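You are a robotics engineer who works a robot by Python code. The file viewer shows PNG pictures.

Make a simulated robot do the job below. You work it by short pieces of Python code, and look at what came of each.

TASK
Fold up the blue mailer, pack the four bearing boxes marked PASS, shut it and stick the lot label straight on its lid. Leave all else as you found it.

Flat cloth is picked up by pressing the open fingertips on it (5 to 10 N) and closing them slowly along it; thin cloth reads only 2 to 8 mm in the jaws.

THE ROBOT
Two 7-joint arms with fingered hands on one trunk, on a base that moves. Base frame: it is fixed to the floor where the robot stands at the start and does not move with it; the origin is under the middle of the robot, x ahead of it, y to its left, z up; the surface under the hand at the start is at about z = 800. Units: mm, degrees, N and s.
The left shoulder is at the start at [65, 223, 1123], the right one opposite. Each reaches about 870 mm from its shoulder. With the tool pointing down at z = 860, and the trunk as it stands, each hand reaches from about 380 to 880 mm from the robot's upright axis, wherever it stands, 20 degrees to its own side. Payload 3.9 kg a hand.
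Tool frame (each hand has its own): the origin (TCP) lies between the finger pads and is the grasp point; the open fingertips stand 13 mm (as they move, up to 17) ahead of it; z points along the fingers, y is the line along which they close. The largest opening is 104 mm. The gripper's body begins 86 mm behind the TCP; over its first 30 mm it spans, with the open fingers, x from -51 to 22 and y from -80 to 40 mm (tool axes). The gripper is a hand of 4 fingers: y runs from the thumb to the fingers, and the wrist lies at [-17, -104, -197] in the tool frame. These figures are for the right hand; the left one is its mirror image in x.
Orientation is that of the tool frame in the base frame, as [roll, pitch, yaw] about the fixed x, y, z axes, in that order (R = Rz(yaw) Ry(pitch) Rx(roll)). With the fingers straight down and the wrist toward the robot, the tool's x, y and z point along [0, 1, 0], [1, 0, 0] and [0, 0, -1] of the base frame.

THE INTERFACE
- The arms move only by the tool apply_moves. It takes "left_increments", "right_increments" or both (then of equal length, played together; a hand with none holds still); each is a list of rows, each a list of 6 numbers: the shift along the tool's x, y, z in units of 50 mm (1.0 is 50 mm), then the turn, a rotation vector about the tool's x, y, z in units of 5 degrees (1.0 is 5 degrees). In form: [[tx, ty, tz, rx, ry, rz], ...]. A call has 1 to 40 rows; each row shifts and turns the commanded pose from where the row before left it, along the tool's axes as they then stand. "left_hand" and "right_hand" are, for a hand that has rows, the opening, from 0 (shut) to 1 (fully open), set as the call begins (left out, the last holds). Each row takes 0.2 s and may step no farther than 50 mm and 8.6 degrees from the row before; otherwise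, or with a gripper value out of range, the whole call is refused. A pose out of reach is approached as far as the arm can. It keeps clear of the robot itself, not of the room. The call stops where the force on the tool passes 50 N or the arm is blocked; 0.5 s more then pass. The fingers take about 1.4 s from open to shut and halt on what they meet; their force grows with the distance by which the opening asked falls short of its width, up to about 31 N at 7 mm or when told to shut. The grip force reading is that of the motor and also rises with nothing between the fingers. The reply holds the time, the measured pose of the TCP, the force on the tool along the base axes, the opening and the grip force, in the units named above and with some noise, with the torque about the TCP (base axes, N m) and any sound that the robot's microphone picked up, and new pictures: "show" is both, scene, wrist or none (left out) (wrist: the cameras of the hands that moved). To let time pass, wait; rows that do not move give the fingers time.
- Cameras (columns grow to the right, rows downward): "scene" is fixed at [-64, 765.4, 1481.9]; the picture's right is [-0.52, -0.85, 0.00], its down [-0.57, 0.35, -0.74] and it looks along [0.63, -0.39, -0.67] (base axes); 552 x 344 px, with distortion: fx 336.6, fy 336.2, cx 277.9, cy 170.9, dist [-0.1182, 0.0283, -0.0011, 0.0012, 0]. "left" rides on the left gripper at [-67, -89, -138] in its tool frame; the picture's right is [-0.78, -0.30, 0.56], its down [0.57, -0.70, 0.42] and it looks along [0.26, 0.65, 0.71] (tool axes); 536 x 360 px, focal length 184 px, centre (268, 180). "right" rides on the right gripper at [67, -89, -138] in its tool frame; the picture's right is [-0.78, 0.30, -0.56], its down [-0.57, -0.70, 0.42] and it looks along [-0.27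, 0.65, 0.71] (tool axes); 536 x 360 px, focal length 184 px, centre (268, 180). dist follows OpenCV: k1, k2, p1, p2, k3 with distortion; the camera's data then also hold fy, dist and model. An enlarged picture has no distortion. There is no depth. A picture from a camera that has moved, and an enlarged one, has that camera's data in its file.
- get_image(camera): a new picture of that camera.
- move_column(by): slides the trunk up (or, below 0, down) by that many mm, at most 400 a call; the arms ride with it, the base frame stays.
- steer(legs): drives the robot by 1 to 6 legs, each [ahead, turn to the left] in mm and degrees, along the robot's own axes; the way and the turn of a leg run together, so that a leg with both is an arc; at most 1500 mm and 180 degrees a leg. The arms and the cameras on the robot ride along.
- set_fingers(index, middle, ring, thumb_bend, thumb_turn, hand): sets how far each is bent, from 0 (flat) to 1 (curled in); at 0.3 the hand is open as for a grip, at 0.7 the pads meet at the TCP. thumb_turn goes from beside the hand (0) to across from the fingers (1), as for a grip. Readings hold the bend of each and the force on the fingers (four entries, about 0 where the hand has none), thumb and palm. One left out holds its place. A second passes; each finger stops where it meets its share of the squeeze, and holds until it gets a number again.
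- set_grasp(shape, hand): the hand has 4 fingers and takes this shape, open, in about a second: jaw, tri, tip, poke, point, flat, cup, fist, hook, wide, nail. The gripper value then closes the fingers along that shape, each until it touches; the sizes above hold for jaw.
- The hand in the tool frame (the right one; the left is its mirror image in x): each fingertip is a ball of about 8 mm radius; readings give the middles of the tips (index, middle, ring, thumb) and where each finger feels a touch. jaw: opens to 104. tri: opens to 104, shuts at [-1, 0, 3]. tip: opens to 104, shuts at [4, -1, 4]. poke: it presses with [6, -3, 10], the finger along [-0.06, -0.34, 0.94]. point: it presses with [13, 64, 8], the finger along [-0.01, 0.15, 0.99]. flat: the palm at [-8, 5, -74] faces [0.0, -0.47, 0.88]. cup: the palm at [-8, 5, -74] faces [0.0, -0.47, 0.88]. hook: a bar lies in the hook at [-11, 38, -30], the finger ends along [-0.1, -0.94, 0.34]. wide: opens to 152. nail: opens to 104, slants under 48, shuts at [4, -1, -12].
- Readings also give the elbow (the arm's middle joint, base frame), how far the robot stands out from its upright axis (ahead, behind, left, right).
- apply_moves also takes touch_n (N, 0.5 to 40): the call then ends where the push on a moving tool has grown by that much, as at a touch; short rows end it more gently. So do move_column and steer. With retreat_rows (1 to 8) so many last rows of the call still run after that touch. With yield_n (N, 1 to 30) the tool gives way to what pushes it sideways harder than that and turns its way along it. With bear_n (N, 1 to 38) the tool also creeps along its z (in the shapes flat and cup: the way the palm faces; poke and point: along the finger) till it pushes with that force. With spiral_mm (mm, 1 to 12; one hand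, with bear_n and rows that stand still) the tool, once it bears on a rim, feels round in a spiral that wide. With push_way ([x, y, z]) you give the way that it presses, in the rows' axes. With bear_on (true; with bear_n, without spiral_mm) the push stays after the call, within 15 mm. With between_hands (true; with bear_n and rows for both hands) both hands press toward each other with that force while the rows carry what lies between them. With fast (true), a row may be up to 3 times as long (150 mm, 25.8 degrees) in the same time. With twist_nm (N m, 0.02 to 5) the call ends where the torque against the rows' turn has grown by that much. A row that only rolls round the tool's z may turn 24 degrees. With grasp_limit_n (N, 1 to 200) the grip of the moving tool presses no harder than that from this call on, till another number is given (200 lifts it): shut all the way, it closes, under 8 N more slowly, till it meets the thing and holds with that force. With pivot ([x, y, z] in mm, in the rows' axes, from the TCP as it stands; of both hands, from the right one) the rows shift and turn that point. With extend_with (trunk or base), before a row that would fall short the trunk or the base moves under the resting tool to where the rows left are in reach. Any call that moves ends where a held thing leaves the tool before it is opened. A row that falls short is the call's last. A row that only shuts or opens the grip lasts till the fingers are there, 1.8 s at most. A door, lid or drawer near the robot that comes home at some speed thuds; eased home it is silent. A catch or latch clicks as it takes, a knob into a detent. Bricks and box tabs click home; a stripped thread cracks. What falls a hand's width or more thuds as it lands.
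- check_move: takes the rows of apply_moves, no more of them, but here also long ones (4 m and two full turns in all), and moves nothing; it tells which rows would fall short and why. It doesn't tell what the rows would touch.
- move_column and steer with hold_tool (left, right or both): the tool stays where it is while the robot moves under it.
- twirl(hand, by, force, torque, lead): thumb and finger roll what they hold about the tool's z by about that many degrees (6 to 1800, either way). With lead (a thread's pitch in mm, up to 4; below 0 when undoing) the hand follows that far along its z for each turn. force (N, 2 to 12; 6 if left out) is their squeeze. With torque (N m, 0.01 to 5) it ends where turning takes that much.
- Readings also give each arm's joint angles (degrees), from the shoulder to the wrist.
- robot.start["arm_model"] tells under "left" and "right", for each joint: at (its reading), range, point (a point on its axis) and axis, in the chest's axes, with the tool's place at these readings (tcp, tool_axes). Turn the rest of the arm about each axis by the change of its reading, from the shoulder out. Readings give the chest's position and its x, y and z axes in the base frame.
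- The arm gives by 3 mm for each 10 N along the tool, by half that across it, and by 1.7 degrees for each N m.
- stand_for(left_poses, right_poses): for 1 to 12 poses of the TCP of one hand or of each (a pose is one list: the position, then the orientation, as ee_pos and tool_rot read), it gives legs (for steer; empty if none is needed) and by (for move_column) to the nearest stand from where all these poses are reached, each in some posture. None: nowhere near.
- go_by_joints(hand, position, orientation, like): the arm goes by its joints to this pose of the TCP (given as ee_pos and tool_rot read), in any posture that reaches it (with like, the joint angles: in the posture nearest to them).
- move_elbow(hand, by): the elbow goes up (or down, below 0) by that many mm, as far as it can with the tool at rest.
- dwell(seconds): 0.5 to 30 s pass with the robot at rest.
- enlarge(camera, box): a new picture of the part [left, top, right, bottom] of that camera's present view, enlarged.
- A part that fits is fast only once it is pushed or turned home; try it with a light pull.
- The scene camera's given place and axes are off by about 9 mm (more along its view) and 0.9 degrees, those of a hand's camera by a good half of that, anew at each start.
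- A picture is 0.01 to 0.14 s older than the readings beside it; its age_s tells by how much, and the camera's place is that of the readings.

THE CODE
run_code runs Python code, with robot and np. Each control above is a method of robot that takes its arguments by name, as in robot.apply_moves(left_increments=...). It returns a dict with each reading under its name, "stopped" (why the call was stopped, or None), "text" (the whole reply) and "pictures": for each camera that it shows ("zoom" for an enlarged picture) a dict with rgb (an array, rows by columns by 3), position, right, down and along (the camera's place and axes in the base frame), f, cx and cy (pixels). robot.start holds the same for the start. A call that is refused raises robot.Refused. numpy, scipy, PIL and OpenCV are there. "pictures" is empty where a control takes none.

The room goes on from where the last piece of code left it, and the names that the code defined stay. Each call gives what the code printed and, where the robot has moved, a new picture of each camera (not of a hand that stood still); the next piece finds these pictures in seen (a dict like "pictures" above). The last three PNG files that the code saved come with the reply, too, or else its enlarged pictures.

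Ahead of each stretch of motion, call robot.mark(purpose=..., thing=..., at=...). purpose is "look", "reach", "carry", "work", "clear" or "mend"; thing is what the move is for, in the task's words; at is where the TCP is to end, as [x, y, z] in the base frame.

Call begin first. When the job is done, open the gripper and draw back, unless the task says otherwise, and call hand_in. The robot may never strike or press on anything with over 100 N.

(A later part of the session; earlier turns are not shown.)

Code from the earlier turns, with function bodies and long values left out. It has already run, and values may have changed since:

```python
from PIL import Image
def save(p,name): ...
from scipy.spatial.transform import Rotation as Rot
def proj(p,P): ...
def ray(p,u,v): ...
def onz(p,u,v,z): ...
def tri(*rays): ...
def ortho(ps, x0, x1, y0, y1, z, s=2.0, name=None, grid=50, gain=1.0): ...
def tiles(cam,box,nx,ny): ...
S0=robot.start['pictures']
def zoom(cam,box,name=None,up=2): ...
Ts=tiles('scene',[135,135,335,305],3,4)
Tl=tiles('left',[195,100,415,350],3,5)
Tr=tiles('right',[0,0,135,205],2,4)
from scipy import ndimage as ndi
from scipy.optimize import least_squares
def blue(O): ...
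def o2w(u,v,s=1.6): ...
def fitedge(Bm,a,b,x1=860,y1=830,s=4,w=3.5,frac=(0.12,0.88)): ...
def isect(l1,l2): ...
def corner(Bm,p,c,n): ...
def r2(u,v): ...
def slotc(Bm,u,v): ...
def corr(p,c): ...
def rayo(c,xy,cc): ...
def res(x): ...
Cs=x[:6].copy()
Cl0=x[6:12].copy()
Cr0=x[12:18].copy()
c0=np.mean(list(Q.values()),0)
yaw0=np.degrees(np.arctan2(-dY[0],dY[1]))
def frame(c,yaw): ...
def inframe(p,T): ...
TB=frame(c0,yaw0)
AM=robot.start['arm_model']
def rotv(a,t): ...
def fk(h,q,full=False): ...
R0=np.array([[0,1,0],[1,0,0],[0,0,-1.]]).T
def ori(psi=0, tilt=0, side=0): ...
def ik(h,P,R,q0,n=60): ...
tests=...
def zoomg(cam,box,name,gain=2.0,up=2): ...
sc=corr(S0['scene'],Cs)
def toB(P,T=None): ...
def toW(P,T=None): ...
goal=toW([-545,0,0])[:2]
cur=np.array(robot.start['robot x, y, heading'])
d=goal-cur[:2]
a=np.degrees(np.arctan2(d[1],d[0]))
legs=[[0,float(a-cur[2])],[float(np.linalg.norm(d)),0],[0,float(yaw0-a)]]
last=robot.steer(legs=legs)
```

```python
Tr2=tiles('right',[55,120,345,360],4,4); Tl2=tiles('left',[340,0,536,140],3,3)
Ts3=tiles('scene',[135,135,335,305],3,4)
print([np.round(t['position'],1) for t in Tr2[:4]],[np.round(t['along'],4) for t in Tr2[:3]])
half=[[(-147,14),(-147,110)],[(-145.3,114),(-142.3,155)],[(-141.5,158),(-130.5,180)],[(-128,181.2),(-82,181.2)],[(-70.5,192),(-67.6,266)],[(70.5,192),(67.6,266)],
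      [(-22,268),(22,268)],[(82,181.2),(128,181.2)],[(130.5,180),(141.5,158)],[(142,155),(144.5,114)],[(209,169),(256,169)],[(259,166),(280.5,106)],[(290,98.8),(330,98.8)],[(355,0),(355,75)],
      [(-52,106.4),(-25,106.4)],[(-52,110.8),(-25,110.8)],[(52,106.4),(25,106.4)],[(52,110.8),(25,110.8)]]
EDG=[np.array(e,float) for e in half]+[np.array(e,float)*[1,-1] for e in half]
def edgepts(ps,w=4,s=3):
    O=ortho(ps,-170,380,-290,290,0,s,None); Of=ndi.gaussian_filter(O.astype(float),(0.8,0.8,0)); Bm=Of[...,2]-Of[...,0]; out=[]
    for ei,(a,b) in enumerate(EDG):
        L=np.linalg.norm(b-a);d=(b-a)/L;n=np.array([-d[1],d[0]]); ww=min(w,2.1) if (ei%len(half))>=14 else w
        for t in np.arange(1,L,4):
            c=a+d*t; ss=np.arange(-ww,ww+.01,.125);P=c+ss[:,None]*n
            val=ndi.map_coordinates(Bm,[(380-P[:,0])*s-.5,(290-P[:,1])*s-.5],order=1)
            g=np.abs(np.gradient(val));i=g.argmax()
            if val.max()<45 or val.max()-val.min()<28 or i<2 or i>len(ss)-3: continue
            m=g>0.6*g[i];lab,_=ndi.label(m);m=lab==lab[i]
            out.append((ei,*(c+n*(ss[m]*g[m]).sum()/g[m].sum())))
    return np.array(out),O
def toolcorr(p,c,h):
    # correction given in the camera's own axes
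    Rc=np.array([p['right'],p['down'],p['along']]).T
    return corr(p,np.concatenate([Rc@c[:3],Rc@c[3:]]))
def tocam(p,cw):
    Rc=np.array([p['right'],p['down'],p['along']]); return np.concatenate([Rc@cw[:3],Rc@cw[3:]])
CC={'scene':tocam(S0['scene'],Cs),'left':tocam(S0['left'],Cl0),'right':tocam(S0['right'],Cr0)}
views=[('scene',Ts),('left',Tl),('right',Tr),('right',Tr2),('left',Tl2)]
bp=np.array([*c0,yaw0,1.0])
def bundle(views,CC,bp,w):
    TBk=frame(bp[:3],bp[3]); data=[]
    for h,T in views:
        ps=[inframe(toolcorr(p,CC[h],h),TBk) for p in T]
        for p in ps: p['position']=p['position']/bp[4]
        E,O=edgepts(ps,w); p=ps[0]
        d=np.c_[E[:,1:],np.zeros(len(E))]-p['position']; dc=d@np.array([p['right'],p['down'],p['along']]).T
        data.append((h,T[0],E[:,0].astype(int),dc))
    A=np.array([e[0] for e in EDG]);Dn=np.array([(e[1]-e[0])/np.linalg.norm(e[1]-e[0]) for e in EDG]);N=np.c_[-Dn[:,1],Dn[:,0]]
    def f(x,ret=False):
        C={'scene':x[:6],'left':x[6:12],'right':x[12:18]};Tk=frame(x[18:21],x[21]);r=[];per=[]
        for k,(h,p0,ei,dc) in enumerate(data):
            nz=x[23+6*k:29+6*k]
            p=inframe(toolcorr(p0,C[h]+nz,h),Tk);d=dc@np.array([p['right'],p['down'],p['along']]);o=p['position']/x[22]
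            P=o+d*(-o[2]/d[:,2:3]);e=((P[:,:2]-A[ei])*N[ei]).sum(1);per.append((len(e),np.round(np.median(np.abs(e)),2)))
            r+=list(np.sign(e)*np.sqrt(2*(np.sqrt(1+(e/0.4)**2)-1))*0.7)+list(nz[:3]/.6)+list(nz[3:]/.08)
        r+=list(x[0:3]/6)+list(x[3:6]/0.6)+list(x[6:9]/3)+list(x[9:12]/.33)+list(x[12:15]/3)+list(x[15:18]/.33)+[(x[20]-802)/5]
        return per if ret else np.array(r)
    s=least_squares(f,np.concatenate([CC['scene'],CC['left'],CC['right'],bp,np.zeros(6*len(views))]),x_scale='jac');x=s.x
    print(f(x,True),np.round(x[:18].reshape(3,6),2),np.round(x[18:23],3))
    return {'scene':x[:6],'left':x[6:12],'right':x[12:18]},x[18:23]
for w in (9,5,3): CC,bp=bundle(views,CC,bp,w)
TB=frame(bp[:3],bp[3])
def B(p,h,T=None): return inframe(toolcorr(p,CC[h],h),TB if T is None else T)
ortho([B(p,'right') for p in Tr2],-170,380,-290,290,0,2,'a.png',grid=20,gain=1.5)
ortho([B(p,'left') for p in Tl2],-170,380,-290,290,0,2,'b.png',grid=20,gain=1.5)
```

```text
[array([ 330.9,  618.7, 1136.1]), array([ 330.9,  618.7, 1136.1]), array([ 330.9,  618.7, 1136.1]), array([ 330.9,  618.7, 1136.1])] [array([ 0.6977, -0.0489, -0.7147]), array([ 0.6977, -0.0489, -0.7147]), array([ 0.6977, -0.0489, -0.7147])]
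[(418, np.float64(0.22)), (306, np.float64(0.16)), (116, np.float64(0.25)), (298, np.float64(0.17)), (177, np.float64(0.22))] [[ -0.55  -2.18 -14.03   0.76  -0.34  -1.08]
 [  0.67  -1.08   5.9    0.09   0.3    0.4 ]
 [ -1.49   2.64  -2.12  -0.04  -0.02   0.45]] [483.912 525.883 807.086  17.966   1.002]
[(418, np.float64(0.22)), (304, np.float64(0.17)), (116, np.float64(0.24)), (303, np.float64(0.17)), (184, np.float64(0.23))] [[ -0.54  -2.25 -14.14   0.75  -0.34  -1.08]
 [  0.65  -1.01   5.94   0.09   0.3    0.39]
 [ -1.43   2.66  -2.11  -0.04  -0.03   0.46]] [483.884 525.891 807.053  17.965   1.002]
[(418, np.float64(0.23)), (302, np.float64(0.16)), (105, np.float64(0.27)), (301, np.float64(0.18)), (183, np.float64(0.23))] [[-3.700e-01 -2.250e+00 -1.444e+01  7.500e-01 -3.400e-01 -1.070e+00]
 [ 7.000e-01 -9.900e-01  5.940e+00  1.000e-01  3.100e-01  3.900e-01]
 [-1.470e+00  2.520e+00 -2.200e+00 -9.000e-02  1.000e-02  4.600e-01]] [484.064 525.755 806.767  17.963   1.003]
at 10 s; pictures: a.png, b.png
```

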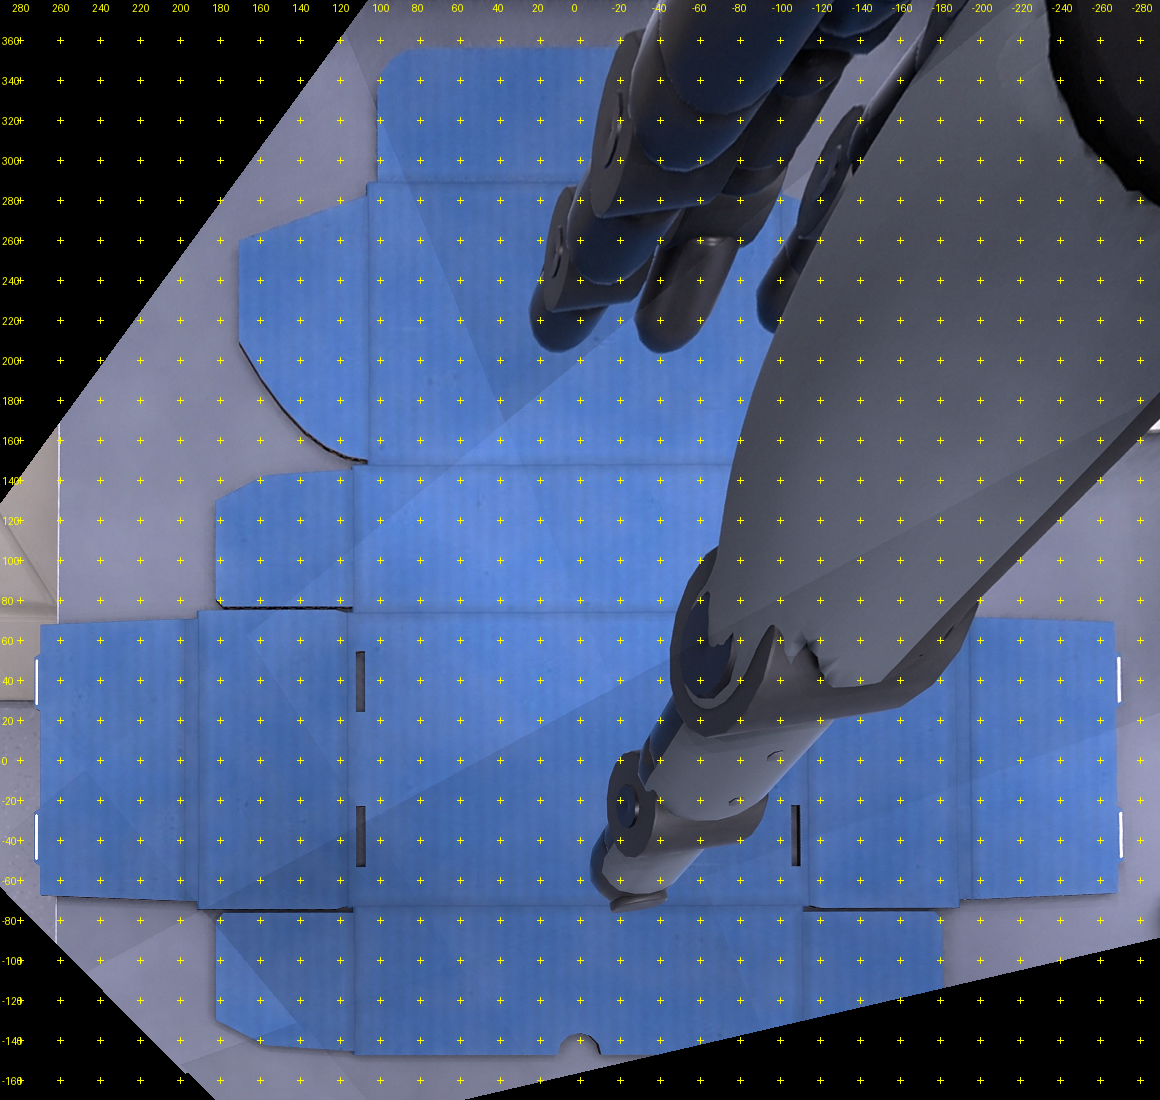

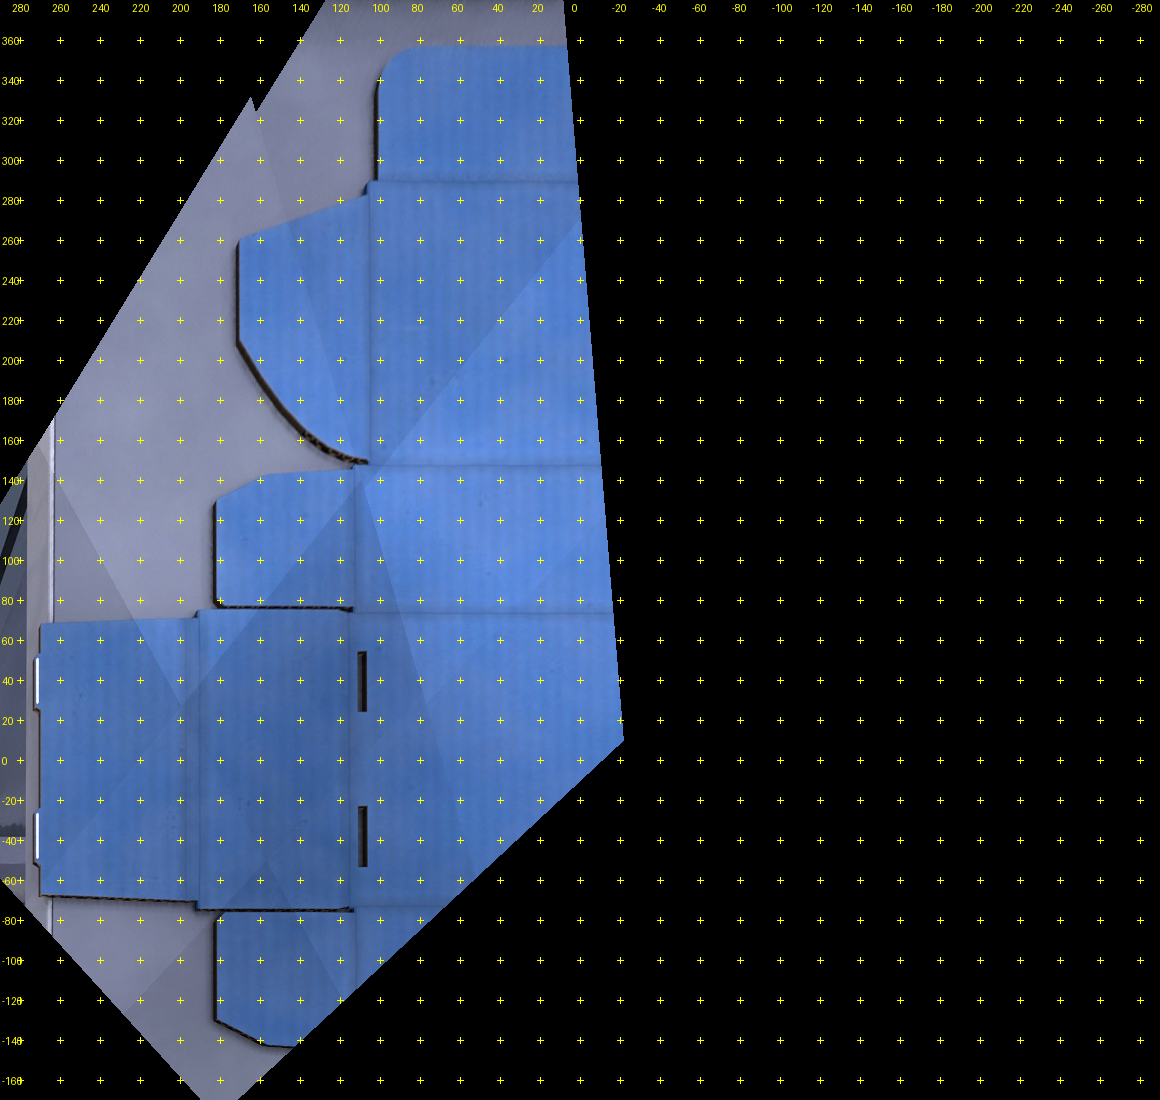

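```python
Ttray=tiles('scene',[330,140,425,205],2,2); Tlab=tiles('scene',[285,105,345,155],1,1)
from scipy.interpolate import PchipInterpolator
from scipy.spatial.transform import Slerp
RW=TB[:3,:3].copy(); OW=TB[:3,3].copy()
def pose(h,r=None):
    r=last if r is None else r
    return RW.T@(np.array(r[h+'_ee_pos'])-OW), RW.T@Rot.from_euler('xyz',r[h+'_tool_rot'],degrees=True).as_matrix()
def Wp(P): return [round(float(v),1) for v in RW@np.asarray(P,float)+OW]
def tips(h,r=None):
    r=last if r is None else r
    P,R=pose(h,r); return P+np.array(r[h+'_fingertips'])@R.T
def angs(R):
    M=R@R0.T; z,x,y=Rot.from_matrix(M).as_euler('ZXY',degrees=True); return np.round([z,-y,x],1)
def ang(Ra,Rb): return np.degrees(np.linalg.norm(Rot.from_matrix(Ra.T@Rb).as_rotvec()))
def dense(start,wps,step,rstep,smooth=True):
    ps=[start]+list(wps); P=np.array([p[0] for p in ps],float); Rs=Rot.from_matrix([p[1] for p in ps])
    c=[max(np.linalg.norm(P[i+1]-P[i])/step,ang(ps[i][1],ps[i+1][1])/rstep,1e-3) for i in range(len(ps)-1)]
    t=np.r_[0,np.cumsum(c)]
    fp=PchipInterpolator(t,P) if smooth and len(t)>2 else (lambda s:np.stack([np.interp(s,t,P[:,k]) for k in range(3)],-1))
    return t[-1],fp,Slerp(t,Rs)
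def sample(D,n,ease=True):
    T,fp,fr=D; u=np.arange(1,n+1)/n
    if ease and n>3:
        v=np.minimum(1,np.minimum((np.arange(n)+1)/2.0,(n-np.arange(n))/2.5)); u=np.cumsum(v)/v.sum()
    s=np.clip(u*T,0,T); return list(zip(fp(s),fr(s).as_matrix()))
def torows(start,poses):
    rows=[];P,R=start
    for p,r in poses:
        rows.append([float(v) for v in np.r_[R.T@(p-P)/50,np.degrees(Rot.from_matrix(R.T@r).as_rotvec())/5]]);P,R=p,r
    return rows
def plan(left=None,right=None,step=32,rstep=6.5,n=None,ease=True,smooth=True,hold=0,start=None):
    W={h:w for h,w in(('left',left),('right',right)) if w is not None}; st={h:(start or {}).get(h) or pose(h) for h in W}
    D={h:dense(st[h],W[h],step,rstep,smooth) for h in W}
    if n is None:
        n=int(np.ceil(max(d[0] for d in D.values()))); n=max(1,n+(1 if ease and n>2 else 0))
    while True:
        out={h+'_increments':torows(st[h],sample(D[h],n,ease))+[[0.]*6]*hold for h in W}
        A=np.concatenate([np.array(v) for v in out.values()])
        if np.linalg.norm(A[:,:3],axis=1).max()<0.98 and np.linalg.norm(A[:,3:],axis=1).max()<1.7: return out
        n+=1
def status(r=None,hs=('left','right')):
    r=last if r is None else r
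    print('t',r['time'],'stopped:',r['stopped'],[l for l in r['text'].split('\n') if not l.startswith(('left_','right_','time','trunk t','robot x','stands','chest'))])
    for h in hs:
        P,R=pose(h,r); print(' ',h,np.round(P,1),angs(R),'F',np.round(RW.T@np.array(r[h+'_wrist_force']),1),'gap',r[h+'_finger_gap'],'ff',r[h+'_finger forces'],'q',np.round(r[h+'_joint angles']).astype(int).tolist())
        print('    tips',np.round(tips(h,r),1).tolist())
def run(rows,quiet=False,**kw):
    global last
    last=robot.apply_moves(**rows,**kw)
    if not quiet: status(hs=[h for h in('left','right') if h+'_increments' in rows])
    return last
def chk(rows):
    r=robot.check_move(**rows); print(r['text'] if isinstance(r,dict) else r); return r
def mark(purpose,thing,P): robot.mark(purpose=purpose,thing=thing,at=Wp(P))
status()
rows=plan(left=[([-170,200,150],ori(-10,12)),([-165,85,75],ori(-15,20))],right=[([5,-35,45],ori(80,-1.5))])
print(len(rows['left_increments'])); r=chk(rows); print(r.keys())
ortho([B(p,'scene') for p in Ttray],-300,-20,-560,-270,12,4,'a.png',grid=20,gain=1.3)
```

```text
t 10.1 stopped: None []
  left [-178.3  480.1  204.3] [ 0.1  0.1 -0.1] F [ 0.2 -0.4  0.6] gap 103.6 ff [0.1, 0.0, 0.0, 0.0, 0.1, 0.0] q [-14, 50, 49, 135, 70, -102, 9]
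    tips [[-119.3, 468.9, 201.1], [-117.7, 491.8, 200.5], [-117.6, 514.8, 204.6], [-238.5, 480.6, 202.8]]
  right [-27.8  67.9 191.9] [0.2 0.1 0. ] F [ 0.4 -0.   0.7] gap 103.8 ff [0.0, 0.1, 0.1, 0.0, 0.1, 0.1] q [91, 39, -66, 98, -118, 89, -104]
    tips [[31.3, 79.8, 189.1], [32.2, 57.3, 187.3], [32.8, 33.2, 192.0], [-88.2, 66.9, 190.8]]
15
left hand would fall short: row 3, 4, 5, 6, 7, 8, 9, 10, 11, 12, 13, 14, 15 (row 3: joint 4 at its end (1 is at the shoulder); short by 25.0 mm and 1.0 degrees; the last pose is in reach with the trunk moved by 100.0 mm; with extend_with the robot looks for a place from which the rows are in reach)
right hand would fall short: row 10, 11, 12, 13, 14, 15 (row 10: joint 7 at its end (1 is at the shoulder); short by 12.0 mm and 5.0 degrees; another posture of the arm reaches the last pose; with extend_with the robot looks for a place from which the rows are in reach)
left fingertips at the last pose, as now bent (base frame): [[359.0, 546.0, 898.0], [359.0, 569.0, 898.0], [357.0, 593.0, 902.0], [246.0, 552.0, 860.0]]
right fingertips at the last pose, as now bent (base frame): [[479.0, 550.0, 847.0], [502.0, 554.0, 846.0], [526.0, 558.0, 850.0], [508.0, 434.0, 852.0]]
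dict_keys(['stopped', 'text', 'left hand would fall short', 'right hand would fall short', 'left fingertips at the last pose, as now bent (base frame)', 'right fingertips at the last pose, as now bent (base frame)', 'pictures'])
at 10 s; pictures: scene, a.png
```

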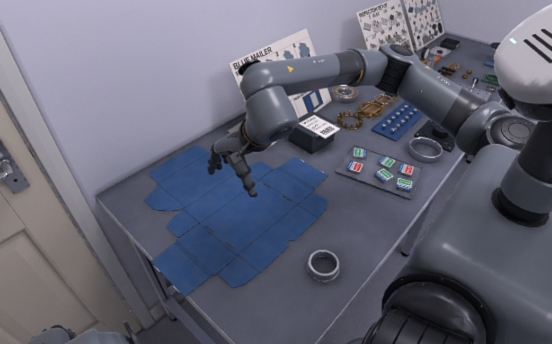

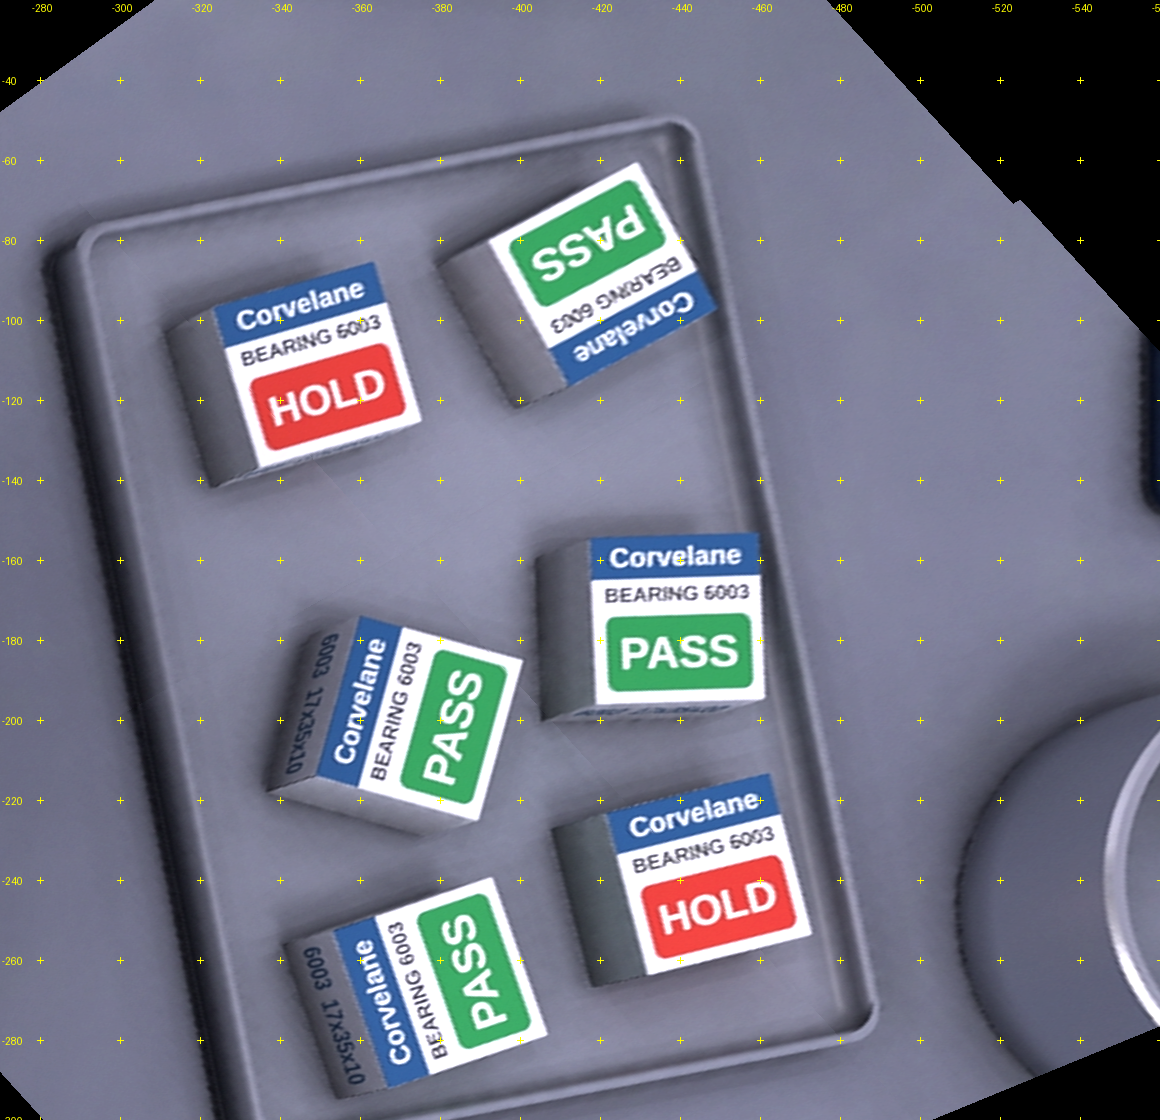

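```python
def chestT(r=None,dz=0):
    r=last if r is None else r
    return np.array(r['chest position'])+[0,0,dz],np.array(r['chest axes']).T
def ikB(h,P,R,q0=None,dz=0,n=80):
    c,A=chestT(dz=dz); q0=last[h+'_joint angles'] if q0 is None else q0
    q,e,mg,el=ik(h,A.T@(RW@np.asarray(P,float)+OW-c),A.T@RW@R,q0,n)
    return q,e,mg,RW.T@(A@el+c-OW)
rng=np.random.default_rng(0)
def allik(h,P,R,dz=0,N=14):
    rg=np.array(AM[h]['range']);out=[]
    for i in range(N):
        q,e,mg,el=ikB(h,P,R,rng.uniform(rg[:,0],rg[:,1])*0.8,dz,120)
        if e<2 and not any(np.abs(q-o[0]).max()<15 for o in out): out.append((q,mg,el))
    for q,mg,el in sorted(out,key=lambda o:-o[1]): print('  ',np.round(q).astype(int).tolist(),int(mg),np.round(el))
    return out
for nm,h,P,R in [('hold','right',[5,-35,45],ori(80,0)),('hold60','right',[5,-35,45],ori(60,10)),('tray','right',[-250,-370,20],ori(10,0)),('label','right',[0,-385,65],ori(0,75)),('pry','left',[-140,80,20],ori(-15,20))]:
    print(nm); allik(h,P,R,80)
```

```text
hold
   [57, 48, -70, 77, -73, 48, 124] 47 [-237. -374.  314.]
   [46, 41, -50, 76, -90, 60, 126] 45 [-258. -362.  260.]
   [56, 50, -67, 99, 88, -48, -28] 45 [-242. -383.  317.]
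   [114, 26, -144, 80, -145, -30, -104] 2 [-189. -207.  520.]
hold60
   [22, 31, -33, 107, 52, -59, -17] 37 [-345. -346.  170.]
   [80, 58, -113, 103, 18, -2, 66] 34 [-231. -392.  411.]
   [23, 30, -24, 88, -115, 58, 140] 32 [-335. -345.  175.]
tray
   [-39, 7, 35, 127, -126, 72, 135] 16 [-655. -257.  161.]
   [86, -8, 135, 131, -31, -97, -127] 12 [-193. -126.  346.]
   [70, 125, -121, 132, -146, 8, -129] 12 [-529. -484.  500.]
   [34, 121, -99, 128, -75, -13, 161] 11 [-497. -484.  516.]
   [-42, 9, 17, 143, 37, -71, -24] 1 [-665. -258.  168.]
label
   [-16, 32, -11, 95, 39, 40, -11] 49 [-538. -367.  151.]
   [-5, 62, -39, 99, 79, 61, -29] 44 [-480. -466.  241.]
   [-16, 20, -2, 91, 17, 37, 3] 43 [-537. -319.  128.]
   [-13, 9, 7, 86, -6, 39, 19] 32 [-523. -271.  113.]
   [-6, -9, 41, 98, 119, -48, -114] 14 [-488. -196.  107.]
   [12, 70, -63, 78, -94, -74, 172] 0 [-422. -480.  278.]
pry
   [-19, 32, -46, 128, -31, -47, 48] 16 [-563.  356.  148.]
   [4, 54, -65, 129, -32, -56, 79] 15 [-453.  444.  206.]
   [-44, -16, -13, 128, -160, 41, 136] 3 [-641.  124.  169.]
at 10 s; pictures: none, as the robot has not moved
```

```python
def fkB(h,q,dz=0):
    c,A=chestT(dz=dz); P,R,pts,_=fk(h,q,True)
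    f=lambda v:RW.T@(A@v+c-OW)
    return f(P),RW.T@A@R,np.array([f(v) for v in pts])
qr,e,mg,el=ikB('right',[5,-35,110],ori(75,0),[35,40,-45,100,65,-58,-20],80); print(np.round(qr),e,mg,el)
q0=np.array(last['right_joint angles'])
for s in np.linspace(0,1,9):
    P,R,pts=fkB('right',q0+(qr-q0)*s,80); print(np.round(P),np.round(R[:,2],2),np.round(pts[5]))
def track(h,wps,dz=0,q0=None,start=None,show=True):
    q=np.array(last[h+'_joint angles'] if q0 is None else q0,float)
    st=start or fkB(h,q,dz)[:2]; D=dense(st,wps,30,6); n=int(np.ceil(D[0]))+1; worst=999;me=0
    for P,R in sample(D,n,False):
        q,e,mg,el=ikB(h,P,R,q,dz,8); worst=min(worst,mg); me=max(me,e)
    if show: print(h,'end q',np.round(q).astype(int).tolist(),'worst margin',round(worst),'err',round(me,1),'elbow',np.round(el))
    return q
ql=track('left',[([-150,250,170],ori(-15,5)),([-150,85,75],ori(-20,15))],80)
ql=track('left',[([-130,75,20],ori(-20,15)),([-30,75,70],ori(-20,15))],80,ql)
ql=track('left',[([105,170,20],ori(-55,15))],80,ql)
ql=track('left',[([0,250,20],ori(-85,15))],80,ql)
ql=track('left',[([0,60,60],ori(-85,-15))],80,ql)
```

```text
[ 47.  47. -49. 105.  78. -63. -19.] 0.0006234068712897963 38.54676259594896 [-260.00372329 -383.8193662   282.52957863]
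[-28.  68. 272.] [-0.  0. -1.] [-133.   51.  469.]
[-116.  152.  286.] [-0.4   0.47 -0.79] [-134.   35.  475.]
[-159.  205.  374.] [-0.57  0.79 -0.22] [-122.   14.  483.]
[-121.  211.  479.] [-0.32  0.86  0.39] [-100.  -11.  484.]
[-15. 169. 529.] [0.26 0.69 0.67] [-70. -40. 473.]
[ 99. 101. 483.] [0.81 0.4  0.43] [-40. -70. 448.]
[156.  35. 357.] [ 0.97  0.15 -0.17] [-16. -98. 409.]
[119. -11. 210.] [ 0.64  0.03 -0.76] [  -4. -122.  360.]
[  5. -35. 110.] [ 0.  0. -1.] [  -6. -140.  307.]
left end q [-12, 39, -45, 141, -14, -60, 40] worst margin 0 err 159.9 elbow [-526.  391.  160.]
left end q [9, 35, -42, 123, 1, -60, 40] worst margin 9 err 0.0 elbow [-415.  374.  155.]
left end q [40, 51, -48, 83, 95, -37, -40] worst margin 24 err 0.0 elbow [-292.  413.  270.]
left end q [26, 52, -25, 82, 107, -74, -77] worst margin 41 err 0.0 elbow [-342.  434.  246.]
left end q [52, 41, -56, 97, 75, -73, -27] worst margin 42 err 0.0 elbow [-239.  358.  283.]
at 10 s; pictures: none, as the robot has not moved
```

```python
def eul(R): return [float(v) for v in Rot.from_matrix(RW@R).as_euler('xyz',degrees=True)]
mark('reach','blue mailer',[5,-35,70])
last=robot.move_column(by=90)
qr,e,mg,el=ikB('right',[5,-35,70],ori(78,-1.5),[35,40,-45,100,65,-58,-20])
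last=robot.go_by_joints(hand='right',position=Wp([5,-35,70]),orientation=eul(ori(78,-1.5)),like=[float(v) for v in qr]); status()
for w in ([([-90,280,170],ori(-20,5)),([-135,95,70],ori(-20,10))],[([-110,330,150],ori(-20,5)),([-135,95,60],ori(-25,10))]):
    track('left',w); chk(plan(left=w))
```

```text
t 16.3 stopped: None []
  left [-178.   478.9  293.6] [ 0.1  0.1 -0.1] F [-0.2 -1.1 -0.3] gap 103.6 ff [0.0, 0.0, 0.1, 0.1, 0.0, 0.1] q [-14, 50, 49, 135, 70, -102, 9]
    tips [[-118.9, 467.6, 290.4], [-117.4, 490.5, 289.8], [-117.2, 513.5, 293.9], [-238.2, 479.3, 292.1]]
  right [  4.6 -36.2  69.8] [78.1 -1.4 -0.1] F [-0.2  0.4  0.1] gap 103.9 ff [0.0, 0.0, 0.1, 0.1, 0.0, 0.0] q [45, 44, -51, 101, 76, -61, -25]
    tips [[5.4, 23.9, 65.5], [27.5, 20.0, 63.7], [51.3, 15.7, 68.4], [-7.1, -95.5, 70.3]]
left end q [-4, 45, -46, 139, -5, -64, 45] worst margin 1 err 0.0 elbow [-482.  416.  186.]
every row is in reach
left fingertips at the last pose, as now bent (base frame): [[385.0, 561.0, 884.0], [387.0, 584.0, 883.0], [387.0, 608.0, 887.0], [268.0, 577.0, 866.0]]
left end q [-10, 38, -40, 137, 0, -61, 30] worst margin 2 err 0.0 elbow [-513.  386.  165.]
every row is in reach
left fingertips at the last pose, as now bent (base frame): [[383.0, 556.0, 874.0], [387.0, 579.0, 873.0], [389.0, 603.0, 877.0], [268.0, 582.0, 856.0]]
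at 16 s; pictures: scene, right, left
```

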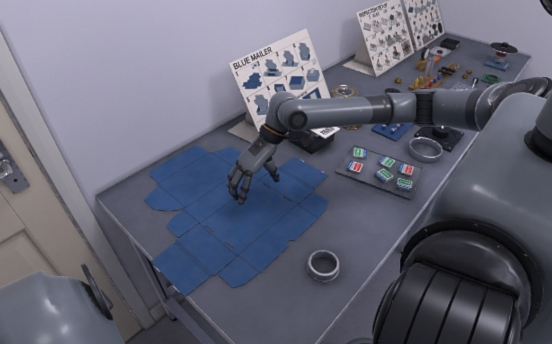

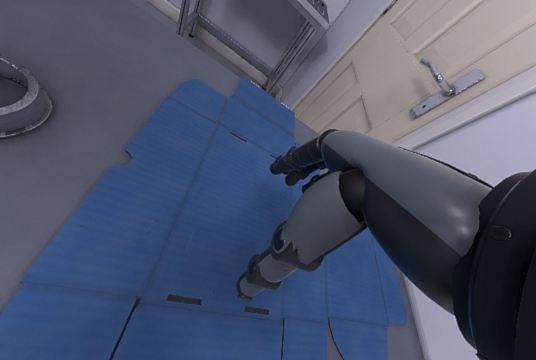

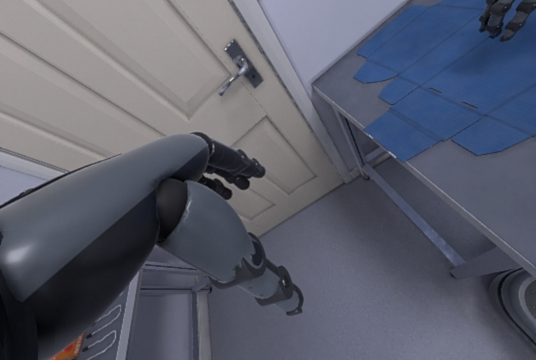

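```python
Tr3=tiles('right',[0,70,410,360],4,4); Tl3=tiles('left',[350,0,536,165],3,3); Ts4=tiles('scene',[135,135,335,305],3,4)
zoom('scene',[215,110,305,215],'a.png')
mark('reach','blue mailer (hold its floor down)',[5,-35,8])
run(plan(right=[([5,-35,24],ori(80,1.5))]),quiet=True)
run(plan(right=[([5,-35,-2],ori(80,1.5))],step=3,ease=False),touch_n=2.0)
run({'right_increments':[[0]*6]*5},bear_n=10,bear_on=True)
print(last['text'])
```

```text
t 19.2 stopped: stopped in row 8 (right hand): the force on the tool changed by as much as was asked; the commanded pose now lies on the row's line, as far along as the tool got ["right joints allow a turn about the tool's z of: [160.0, -150.0]", "stopped in row 8 (right hand): the force on the tool changed by as much as was asked; the commanded pose now lies on the row's line, as far along as the tool got"]
  right [  4.5 -35.3   7.2] [79.9  1.4  0. ] F [ 0.1 -0.3  1.4] gap 103.7 ff [0.1, 0.3, 0.1, 0.0, 0.4, 0.1] q [41, 40, -53, 93, 77, -55, -35]
    tips [[3.4, 25.0, 5.8], [25.7, 21.9, 4.0], [49.5, 18.1, 8.7], [-5.3, -94.8, 4.8]]
t 20.3 stopped: None ["right joints allow a turn about the tool's z of: [160.0, -140.0]"]
  right [  4.5 -34.7   6.2] [79.8  1.9 -0.3] F [ 0.4 -1.2  9.5] gap 103.1 ff [0.0, 6.0, 0.0, 0.0, 3.4, 0.0] q [41, 40, -53, 93, 77, -55, -35]
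    tips [[3.6, 25.5, 5.2], [25.9, 22.4, 3.6], [49.6, 18.5, 8.4], [-6.1, -95.3, 2.6]]
time: 20.3
left_ee_pos: [166.5, 926.3, 1102.9]
left_tool_rot: [179.9, 0.1, 108.1]
left_wrist_force: [-0.1, -0.2, 1.3]
left_mean force: [-0.01, -0.17, 0.13]
left_torque: [-0.03, -0.03, 0.0]
left_finger_gap: 103.6
left_grip_force: 0.2
left_shape: jaw
left_bend: [0.3, 0.3, 0.3, 0.3, 0.98]
left_finger forces: [0.1, 0.1, 0.0, 0.1, 0.0, 0.0]
left_fingertips: [[-11.4, 59.0, 3.4], [11.5, 60.6, 3.9], [34.5, 60.8, -0.2], [0.6, -60.2, 1.4]]
left_joint angles: [-13.5, 49.5, 49.3, 135.2, 69.6, -101.5, 9.0]
left_elbow: [-156.7, 799.6, 1042.1]
right_ee_pos: [499.1, 494.1, 813.0]
right_tool_rot: [178.1, 0.3, -172.2]
right_wrist_force: [0.7, -1.0, 9.5]
right_mean force: [0.02, -0.83, 7.6]
right_still pressing with: 10
right_torque: [0.16, -0.06, 0.04]
right_finger_gap: 103.1
right_grip_force: 0.0
right_shape: jaw
right_bend: [0.3, 0.3, 0.3, 0.34, 0.98]
right_finger forces: [0.0, 6.0, 0.0, 0.0, 3.4, 0.0]
right_fingertips: [[11.6, 59.1, 2.9], [-10.9, 59.9, 4.7], [-35.0, 60.4, 0.0], [-0.2, -61.6, 1.6]]
right_touch: [-, [-10.1, 63.4, 12.0], -, [-0.1, -61.2, 7.3]]
right_joint angles: [40.7, 39.7, -52.7, 93.2, 77.1, -54.8, -35.3]
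right_elbow: [338.8, 98.1, 1051.9]
right joints allow a turn about the tool's z of: [160.0, -140.0]
trunk travel left (down, up): [-664.0, 276.0]
robot x, y, heading: [-40.2, 358.5, 18.1]
stands out: [613.0, 239.0, 531.0, 442.0]
chest position: [-43.4, 357.7, 1211.5]
chest axes: [[0.95, 0.3122, 0.0011], [-0.3122, 0.95, 0.0], [-0.001, -0.0003, 1.0]]
at 20 s; pictures: scene, right, a.png
```

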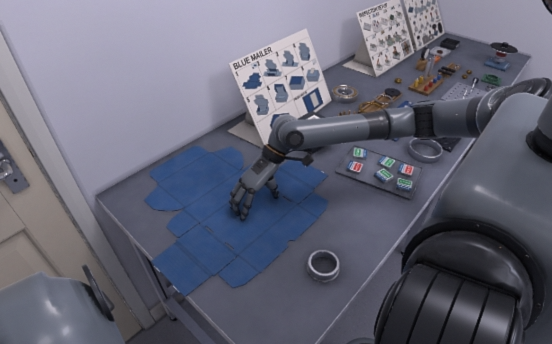

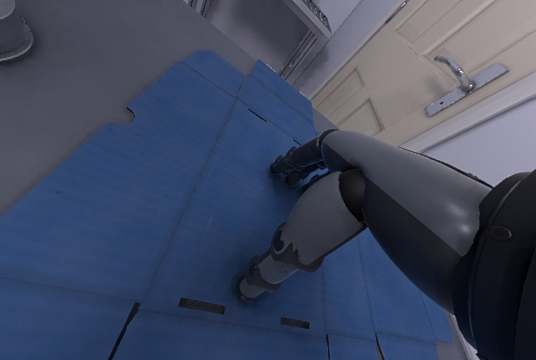

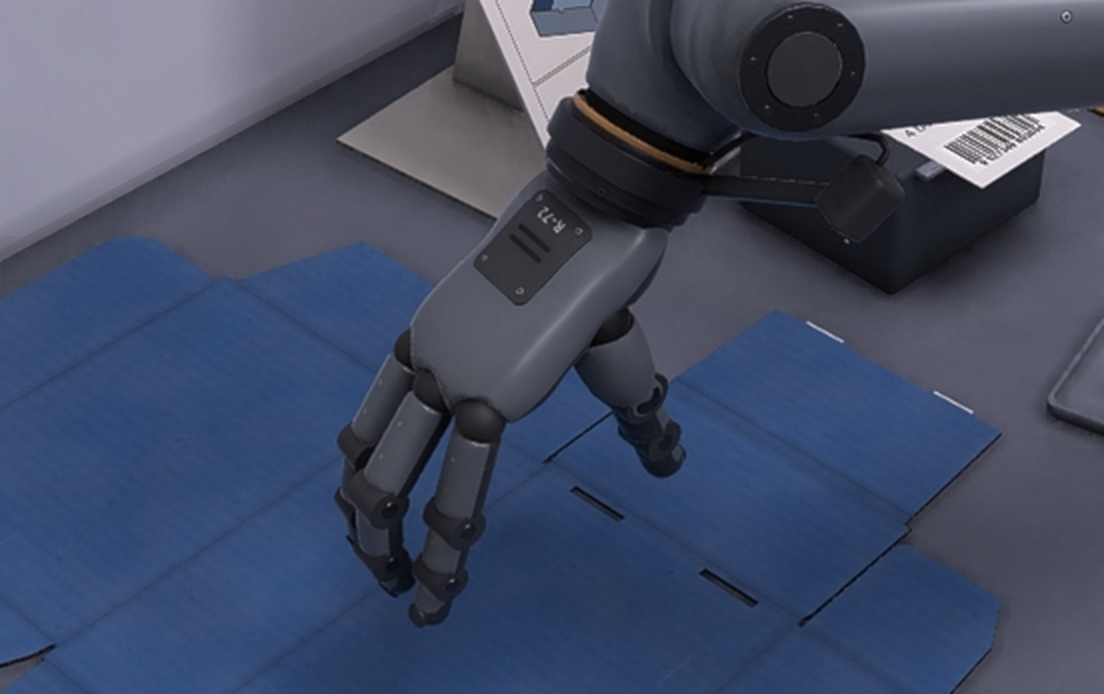

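```python
Tr4=tiles('right',[0,40,455,360],4,4)
import inspect
def bundle(views,CC,bp,w,zfix=803.3):
    TBk=frame(bp[:3],bp[3]); data=[]
    for h,T in views:
        ps=[inframe(toolcorr(p,CC[h],h),TBk) for p in T]
        for p in ps: p['position']=p['position']/bp[4]
        E,O=edgepts(ps,w); p=ps[0]
        d=np.c_[E[:,1:],np.zeros(len(E))]-p['position']; dc=d@np.array([p['right'],p['down'],p['along']]).T
        data.append((h,T[0],E[:,0].astype(int),dc))
    A=np.array([e[0] for e in EDG]);Dn=np.array([(e[1]-e[0])/np.linalg.norm(e[1]-e[0]) for e in EDG]);N=np.c_[-Dn[:,1],Dn[:,0]]
    def f(x,ret=False):
        C={'scene':x[:6],'left':x[6:12],'right':x[12:18]};Tk=frame(x[18:21],x[21]);r=[];per=[]
        for k,(h,p0,ei,dc) in enumerate(data):
            nz=x[23+6*k:29+6*k]
            p=inframe(toolcorr(p0,C[h]+nz,h),Tk);d=dc@np.array([p['right'],p['down'],p['along']]);o=p['position']/x[22]
            P=o+d*(-o[2]/d[:,2:3]);e=((P[:,:2]-A[ei])*N[ei]).sum(1);per.append((len(e),float(np.round(np.median(np.abs(e)),2))))
            r+=list(np.sign(e)*np.sqrt(2*(np.sqrt(1+(e/0.4)**2)-1))*0.7)+list(nz[:3]/.6)+list(nz[3:]/.08)
        r+=list(x[0:3]/6)+list(x[3:6]/0.6)+list(x[6:9]/3)+list(x[9:12]/.33)+list(x[12:15]/3)+list(x[15:18]/.33)+[(x[20]-zfix)/0.4]
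        return per if ret else np.array(r)
    s=least_squares(f,np.concatenate([CC['scene'],CC['left'],CC['right'],bp,np.zeros(6*len(views))]),x_scale='jac');x=s.x
    print(f(x,True));print(np.round(x[:18].reshape(3,6),2),np.round(x[18:23],3));print(np.round(x[23:].reshape(-1,6),2))
    return {'scene':x[:6],'left':x[6:12],'right':x[12:18]},x[18:23]
np.set_printoptions(suppress=True)
views=[('scene',Ts),('left',Tl),('right',Tr),('right',Tr2),('left',Tl2),('right',Tr3),('left',Tl3),('right',Tr4)]
for w in (6,3): CC,bp=bundle(views,CC,bp,w)
TB=frame(bp[:3],bp[3]); RW=TB[:3,:3].copy(); OW=TB[:3,3].copy()
status()
ortho([B(p,'right') for p in Tr4],-230,200,-290,290,0,2,'a.png',grid=20,gain=1.5)
```

```text
[(416, 0.22), (304, 0.16), (115, 0.29), (305, 0.17), (184, 0.26), (116, 0.19), (227, 0.2), (104, 0.25)]
[[ -1.64   0.19 -13.5    0.75  -0.47  -1.19]
 [ -0.21   0.67  10.04   0.03   0.31   0.29]
 [ -3.87   1.15   0.07   0.2   -0.07   0.36]] [485.314 528.76  803.448  18.146   1.004]
[[-0.02  0.   -0.14  0.01 -0.01 -0.02]
 [ 0.03 -0.58 -0.97 -0.14 -0.09 -0.09]
 [-0.39 -0.28  0.74 -0.01 -0.09 -0.11]
 [-0.29  0.81  0.26 -0.24  0.09  0.07]
 [ 0.48  1.09  0.07  0.11  0.04  0.05]
 [ 0.04 -1.08 -0.73 -0.02  0.01 -0.11]
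 [-0.52 -0.48  1.3   0.03  0.07  0.06]
 [ 0.49  0.6  -0.27  0.28 -0.02  0.17]]
[(418, 0.24), (302, 0.17), (116, 0.31), (226, 0.22), (183, 0.26), (131, 0.15), (227, 0.2), (111, 0.19)]
[[ -1.85   0.13 -13.73   0.75  -0.47  -1.18]
 [ -0.53   0.65  10.11   0.03   0.32   0.29]
 [ -4.38   1.68   0.     0.28  -0.     0.43]] [485.456 528.914 803.456  18.136   1.005]
[[-0.02  0.   -0.14  0.01 -0.01 -0.02]
 [ 0.04 -0.53 -1.06 -0.13 -0.08 -0.09]
 [-0.46 -0.42  0.85 -0.03 -0.09 -0.14]
 [-0.08  0.85 -0.09 -0.17  0.08  0.01]
 [ 0.49  1.06  0.11  0.11  0.03  0.05]
 [ 0.3  -0.81 -0.38  0.03 -0.05  0.01]
 [-0.55 -0.5   1.35  0.03  0.07  0.06]
 [ 0.06  0.45 -0.38  0.19  0.07  0.14]]
t 20.3 stopped: None ["right joints allow a turn about the tool's z of: [160.0, -140.0]"]
  left [-179.4  476.9  299.4] [-0.   0.1 -0.1] F [-0.2 -0.2  1.3] gap 103.6 ff [0.1, 0.1, 0.0, 0.1, 0.0, 0.0] q [-14, 50, 49, 135, 70, -102, 9]
    tips [[-120.4, 465.5, 296.2], [-118.8, 488.4, 295.6], [-118.6, 511.4, 299.7], [-239.6, 477.6, 297.9]]
  right [  2.1 -37.3   9.5] [79.7  1.9 -0.3] F [ 0.4 -1.2  9.5] gap 103.1 ff [0.0, 6.0, 0.0, 0.0, 3.4, 0.0] q [41, 40, -53, 93, 77, -55, -35]
    tips [[1.3, 23.0, 8.5], [23.6, 19.8, 6.9], [47.4, 15.8, 11.7], [-8.7, -97.9, 5.9]]
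at 20 s; pictures: a.png
```

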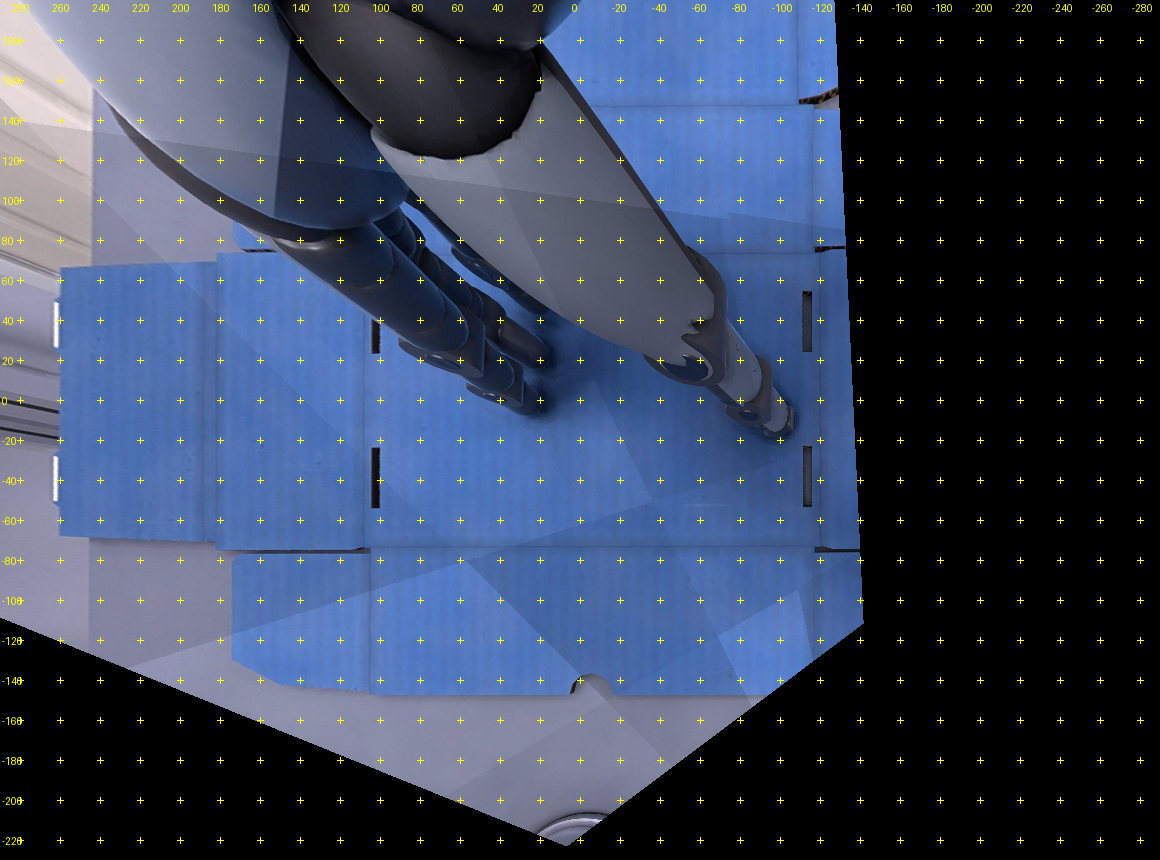

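```python
from matplotlib.path import Path as MP
```

```text
Traceback (most recent call last):
  File "code22", line 2, in <module>
    from matplotlib.path import Path as MP
ModuleNotFoundError: No module named 'matplotlib'
at 20 s; pictures: none, as the robot has not moved
```

```python
# a point on the blue side of each edge
ins=[(-120,60),(-120,130),(-110,160),(-100,160),(0,230),(0,230),(0,230),(100,160),(110,160),(120,130),(230,140),(230,130),(320,0),(320,0),(-40,90),(-40,114),(40,90),(40,114)]
INS=[np.array(p,float) for p in ins]+[np.array(p,float)*[1,-1] for p in ins]
def edgepts(ps,w=4,s=3):
    O=ortho(ps,-170,380,-290,290,0,s,None); Of=ndi.gaussian_filter(O.astype(float),(0.8,0.8,0)); Bm=Of[...,2]-Of[...,0]; valid=O.sum(2)>0; out=[]
    for ei,(a,b) in enumerate(EDG):
        L=np.linalg.norm(b-a);d=(b-a)/L;n=np.array([-d[1],d[0]]); n=n*np.sign((INS[ei]-a)@n)
        for t in np.arange(1,L,4):
            c=a+d*t; ss=np.arange(-w,w+.01,.125);P=c+ss[:,None]*n; co=[(380-P[:,0])*s-.5,(290-P[:,1])*s-.5]
            if ndi.map_coordinates(valid.astype(np.uint8),co,order=0).min()==0: continue
            val=ndi.map_coordinates(Bm,co,order=1)
            g=np.gradient(val);i=g.argmax()
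            if val.max()<35 or val.max()-val.min()<22 or i<2 or i>len(ss)-3 or g[i]<0.6: continue
            m=g>0.6*g[i];lab,_=ndi.label(m);m=lab==lab[i]
            out.append((ei,*(c+n*(ss[m]*g[m]).sum()/g[m].sum())))
    return np.array(out),O
for w in (11,7,4,3): CC,bp=bundle(views,CC,bp,w)
TB=frame(bp[:3],bp[3]); RW=TB[:3,:3].copy(); OW=TB[:3,3].copy()
status()
ortho([B(p,'right') for p in Tr4],-230,200,-290,290,0,2,'a.png',grid=20,gain=1.5)
```

```text
[(418, 0.23), (307, 0.17), (114, 0.27), (291, 0.16), (180, 0.25), (238, 0.15), (223, 0.2), (190, 0.14)]
[[ -2.24  -1.79 -12.36   0.75  -0.45  -1.17]
 [ -0.1   -1.76  10.88   0.05   0.33   0.32]
 [ -2.11   0.8    2.26   0.25  -0.07   0.53]] [487.983 527.573 803.442  18.108   1.005]
[[-0.02 -0.02 -0.12  0.01 -0.01 -0.02]
 [-0.04 -0.68 -0.86 -0.14 -0.09 -0.09]
 [-0.41 -0.22  0.8  -0.03 -0.09 -0.18]
 [ 0.11  0.59 -0.34 -0.3   0.1  -0.07]
 [ 0.49  1.11  0.01  0.11  0.04  0.05]
 [-0.09 -0.3   0.1   0.17 -0.07  0.21]
 [-0.45 -0.5   1.28  0.03  0.07  0.06]
 [ 0.31 -0.04 -0.46  0.18  0.06  0.08]]
[(418, 0.24), (306, 0.17), (114, 0.3), (291, 0.17), (181, 0.25), (232, 0.14), (224, 0.19), (191, 0.13)]
[[ -2.24  -1.8  -12.34   0.75  -0.45  -1.16]
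 [ -0.08  -1.78  10.9    0.05   0.33   0.32]
 [ -2.07   0.82   2.26   0.25  -0.07   0.53]] [487.986 527.552 803.442  18.105   1.005]
[[-0.02 -0.02 -0.12  0.01 -0.01 -0.02]
 [-0.06 -0.68 -0.87 -0.14 -0.09 -0.09]
 [-0.39 -0.21  0.81 -0.03 -0.1  -0.18]
 [ 0.07  0.59 -0.34 -0.3   0.1  -0.07]
 [ 0.5   1.09  0.01  0.11  0.04  0.05]
 [-0.11 -0.32  0.11  0.17 -0.07  0.21]
 [-0.44 -0.49  1.3   0.03  0.07  0.06]
 [ 0.34 -0.03 -0.48  0.18  0.05  0.07]]
[(418, 0.25), (304, 0.17), (114, 0.29), (265, 0.15), (181, 0.26), (230, 0.15), (224, 0.19), (179, 0.13)]
[[ -2.44  -1.88 -12.49   0.75  -0.44  -1.16]
 [ -0.27  -1.86  10.94   0.05   0.33   0.32]
 [ -1.99   0.87   2.22   0.26  -0.06   0.54]] [488.153 527.581 803.44   18.096   1.006]
[[-0.02 -0.02 -0.12  0.01 -0.01 -0.02]
 [-0.02 -0.66 -0.91 -0.14 -0.09 -0.09]
 [-0.45 -0.28  0.85 -0.04 -0.09 -0.18]
 [ 0.19  0.64 -0.46 -0.27  0.09 -0.05]
 [ 0.48  1.09  0.03  0.11  0.04  0.05]
 [-0.1  -0.35  0.12  0.15 -0.07  0.2 ]
 [-0.47 -0.51  1.32  0.03  0.07  0.06]
 [ 0.27  0.03 -0.42  0.18  0.06  0.07]]
[(418, 0.25), (301, 0.18), (98, 0.24), (229, 0.18), (182, 0.25), (202, 0.17), (224, 0.2), (163, 0.14)]
[[ -2.12  -2.46 -12.5    0.75  -0.47  -1.18]
 [ -0.2   -2.31  10.91   0.04   0.32   0.29]
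 [ -1.62   1.47   2.09   0.32  -0.03   0.56]] [488.797 527.368 803.435  18.134   1.006]
[[-0.02 -0.02 -0.13  0.01 -0.01 -0.02]
 [-0.13 -0.87 -0.74 -0.13 -0.08 -0.09]
 [-0.6   0.08  0.82  0.03  0.   -0.06]
 [ 0.22  0.39 -0.29 -0.24  0.07 -0.08]
 [ 0.55  1.18 -0.03  0.11  0.03  0.05]
 [-0.   -0.5   0.    0.08 -0.1   0.14]
 [-0.42 -0.41  1.21  0.03  0.07  0.06]
 [ 0.32  0.09 -0.45  0.15  0.02  0.04]]
t 20.3 stopped: None ["right joints allow a turn about the tool's z of: [160.0, -140.0]"]
  left [-182.1  479.4  299.5] [-0.   0.1 -0.1] F [-0.2 -0.2  1.3] gap 103.6 ff [0.1, 0.1, 0.0, 0.1, 0.0, 0.0] q [-14, 50, 49, 135, 70, -102, 9]
    tips [[-123.1, 468.0, 296.2], [-121.5, 490.9, 295.7], [-121.3, 513.9, 299.7], [-242.3, 480.1, 298.0]]
  right [ -0.6 -34.8   9.6] [79.7  1.9 -0.3] F [ 0.4 -1.2  9.5] gap 103.1 ff [0.0, 6.0, 0.0, 0.0, 3.4, 0.0] q [41, 40, -53, 93, 77, -55, -35]
    tips [[-1.4, 25.5, 8.6], [20.9, 22.3, 6.9], [44.7, 18.3, 11.8], [-11.4, -95.4, 5.9]]
at 20 s; pictures: a.png
```

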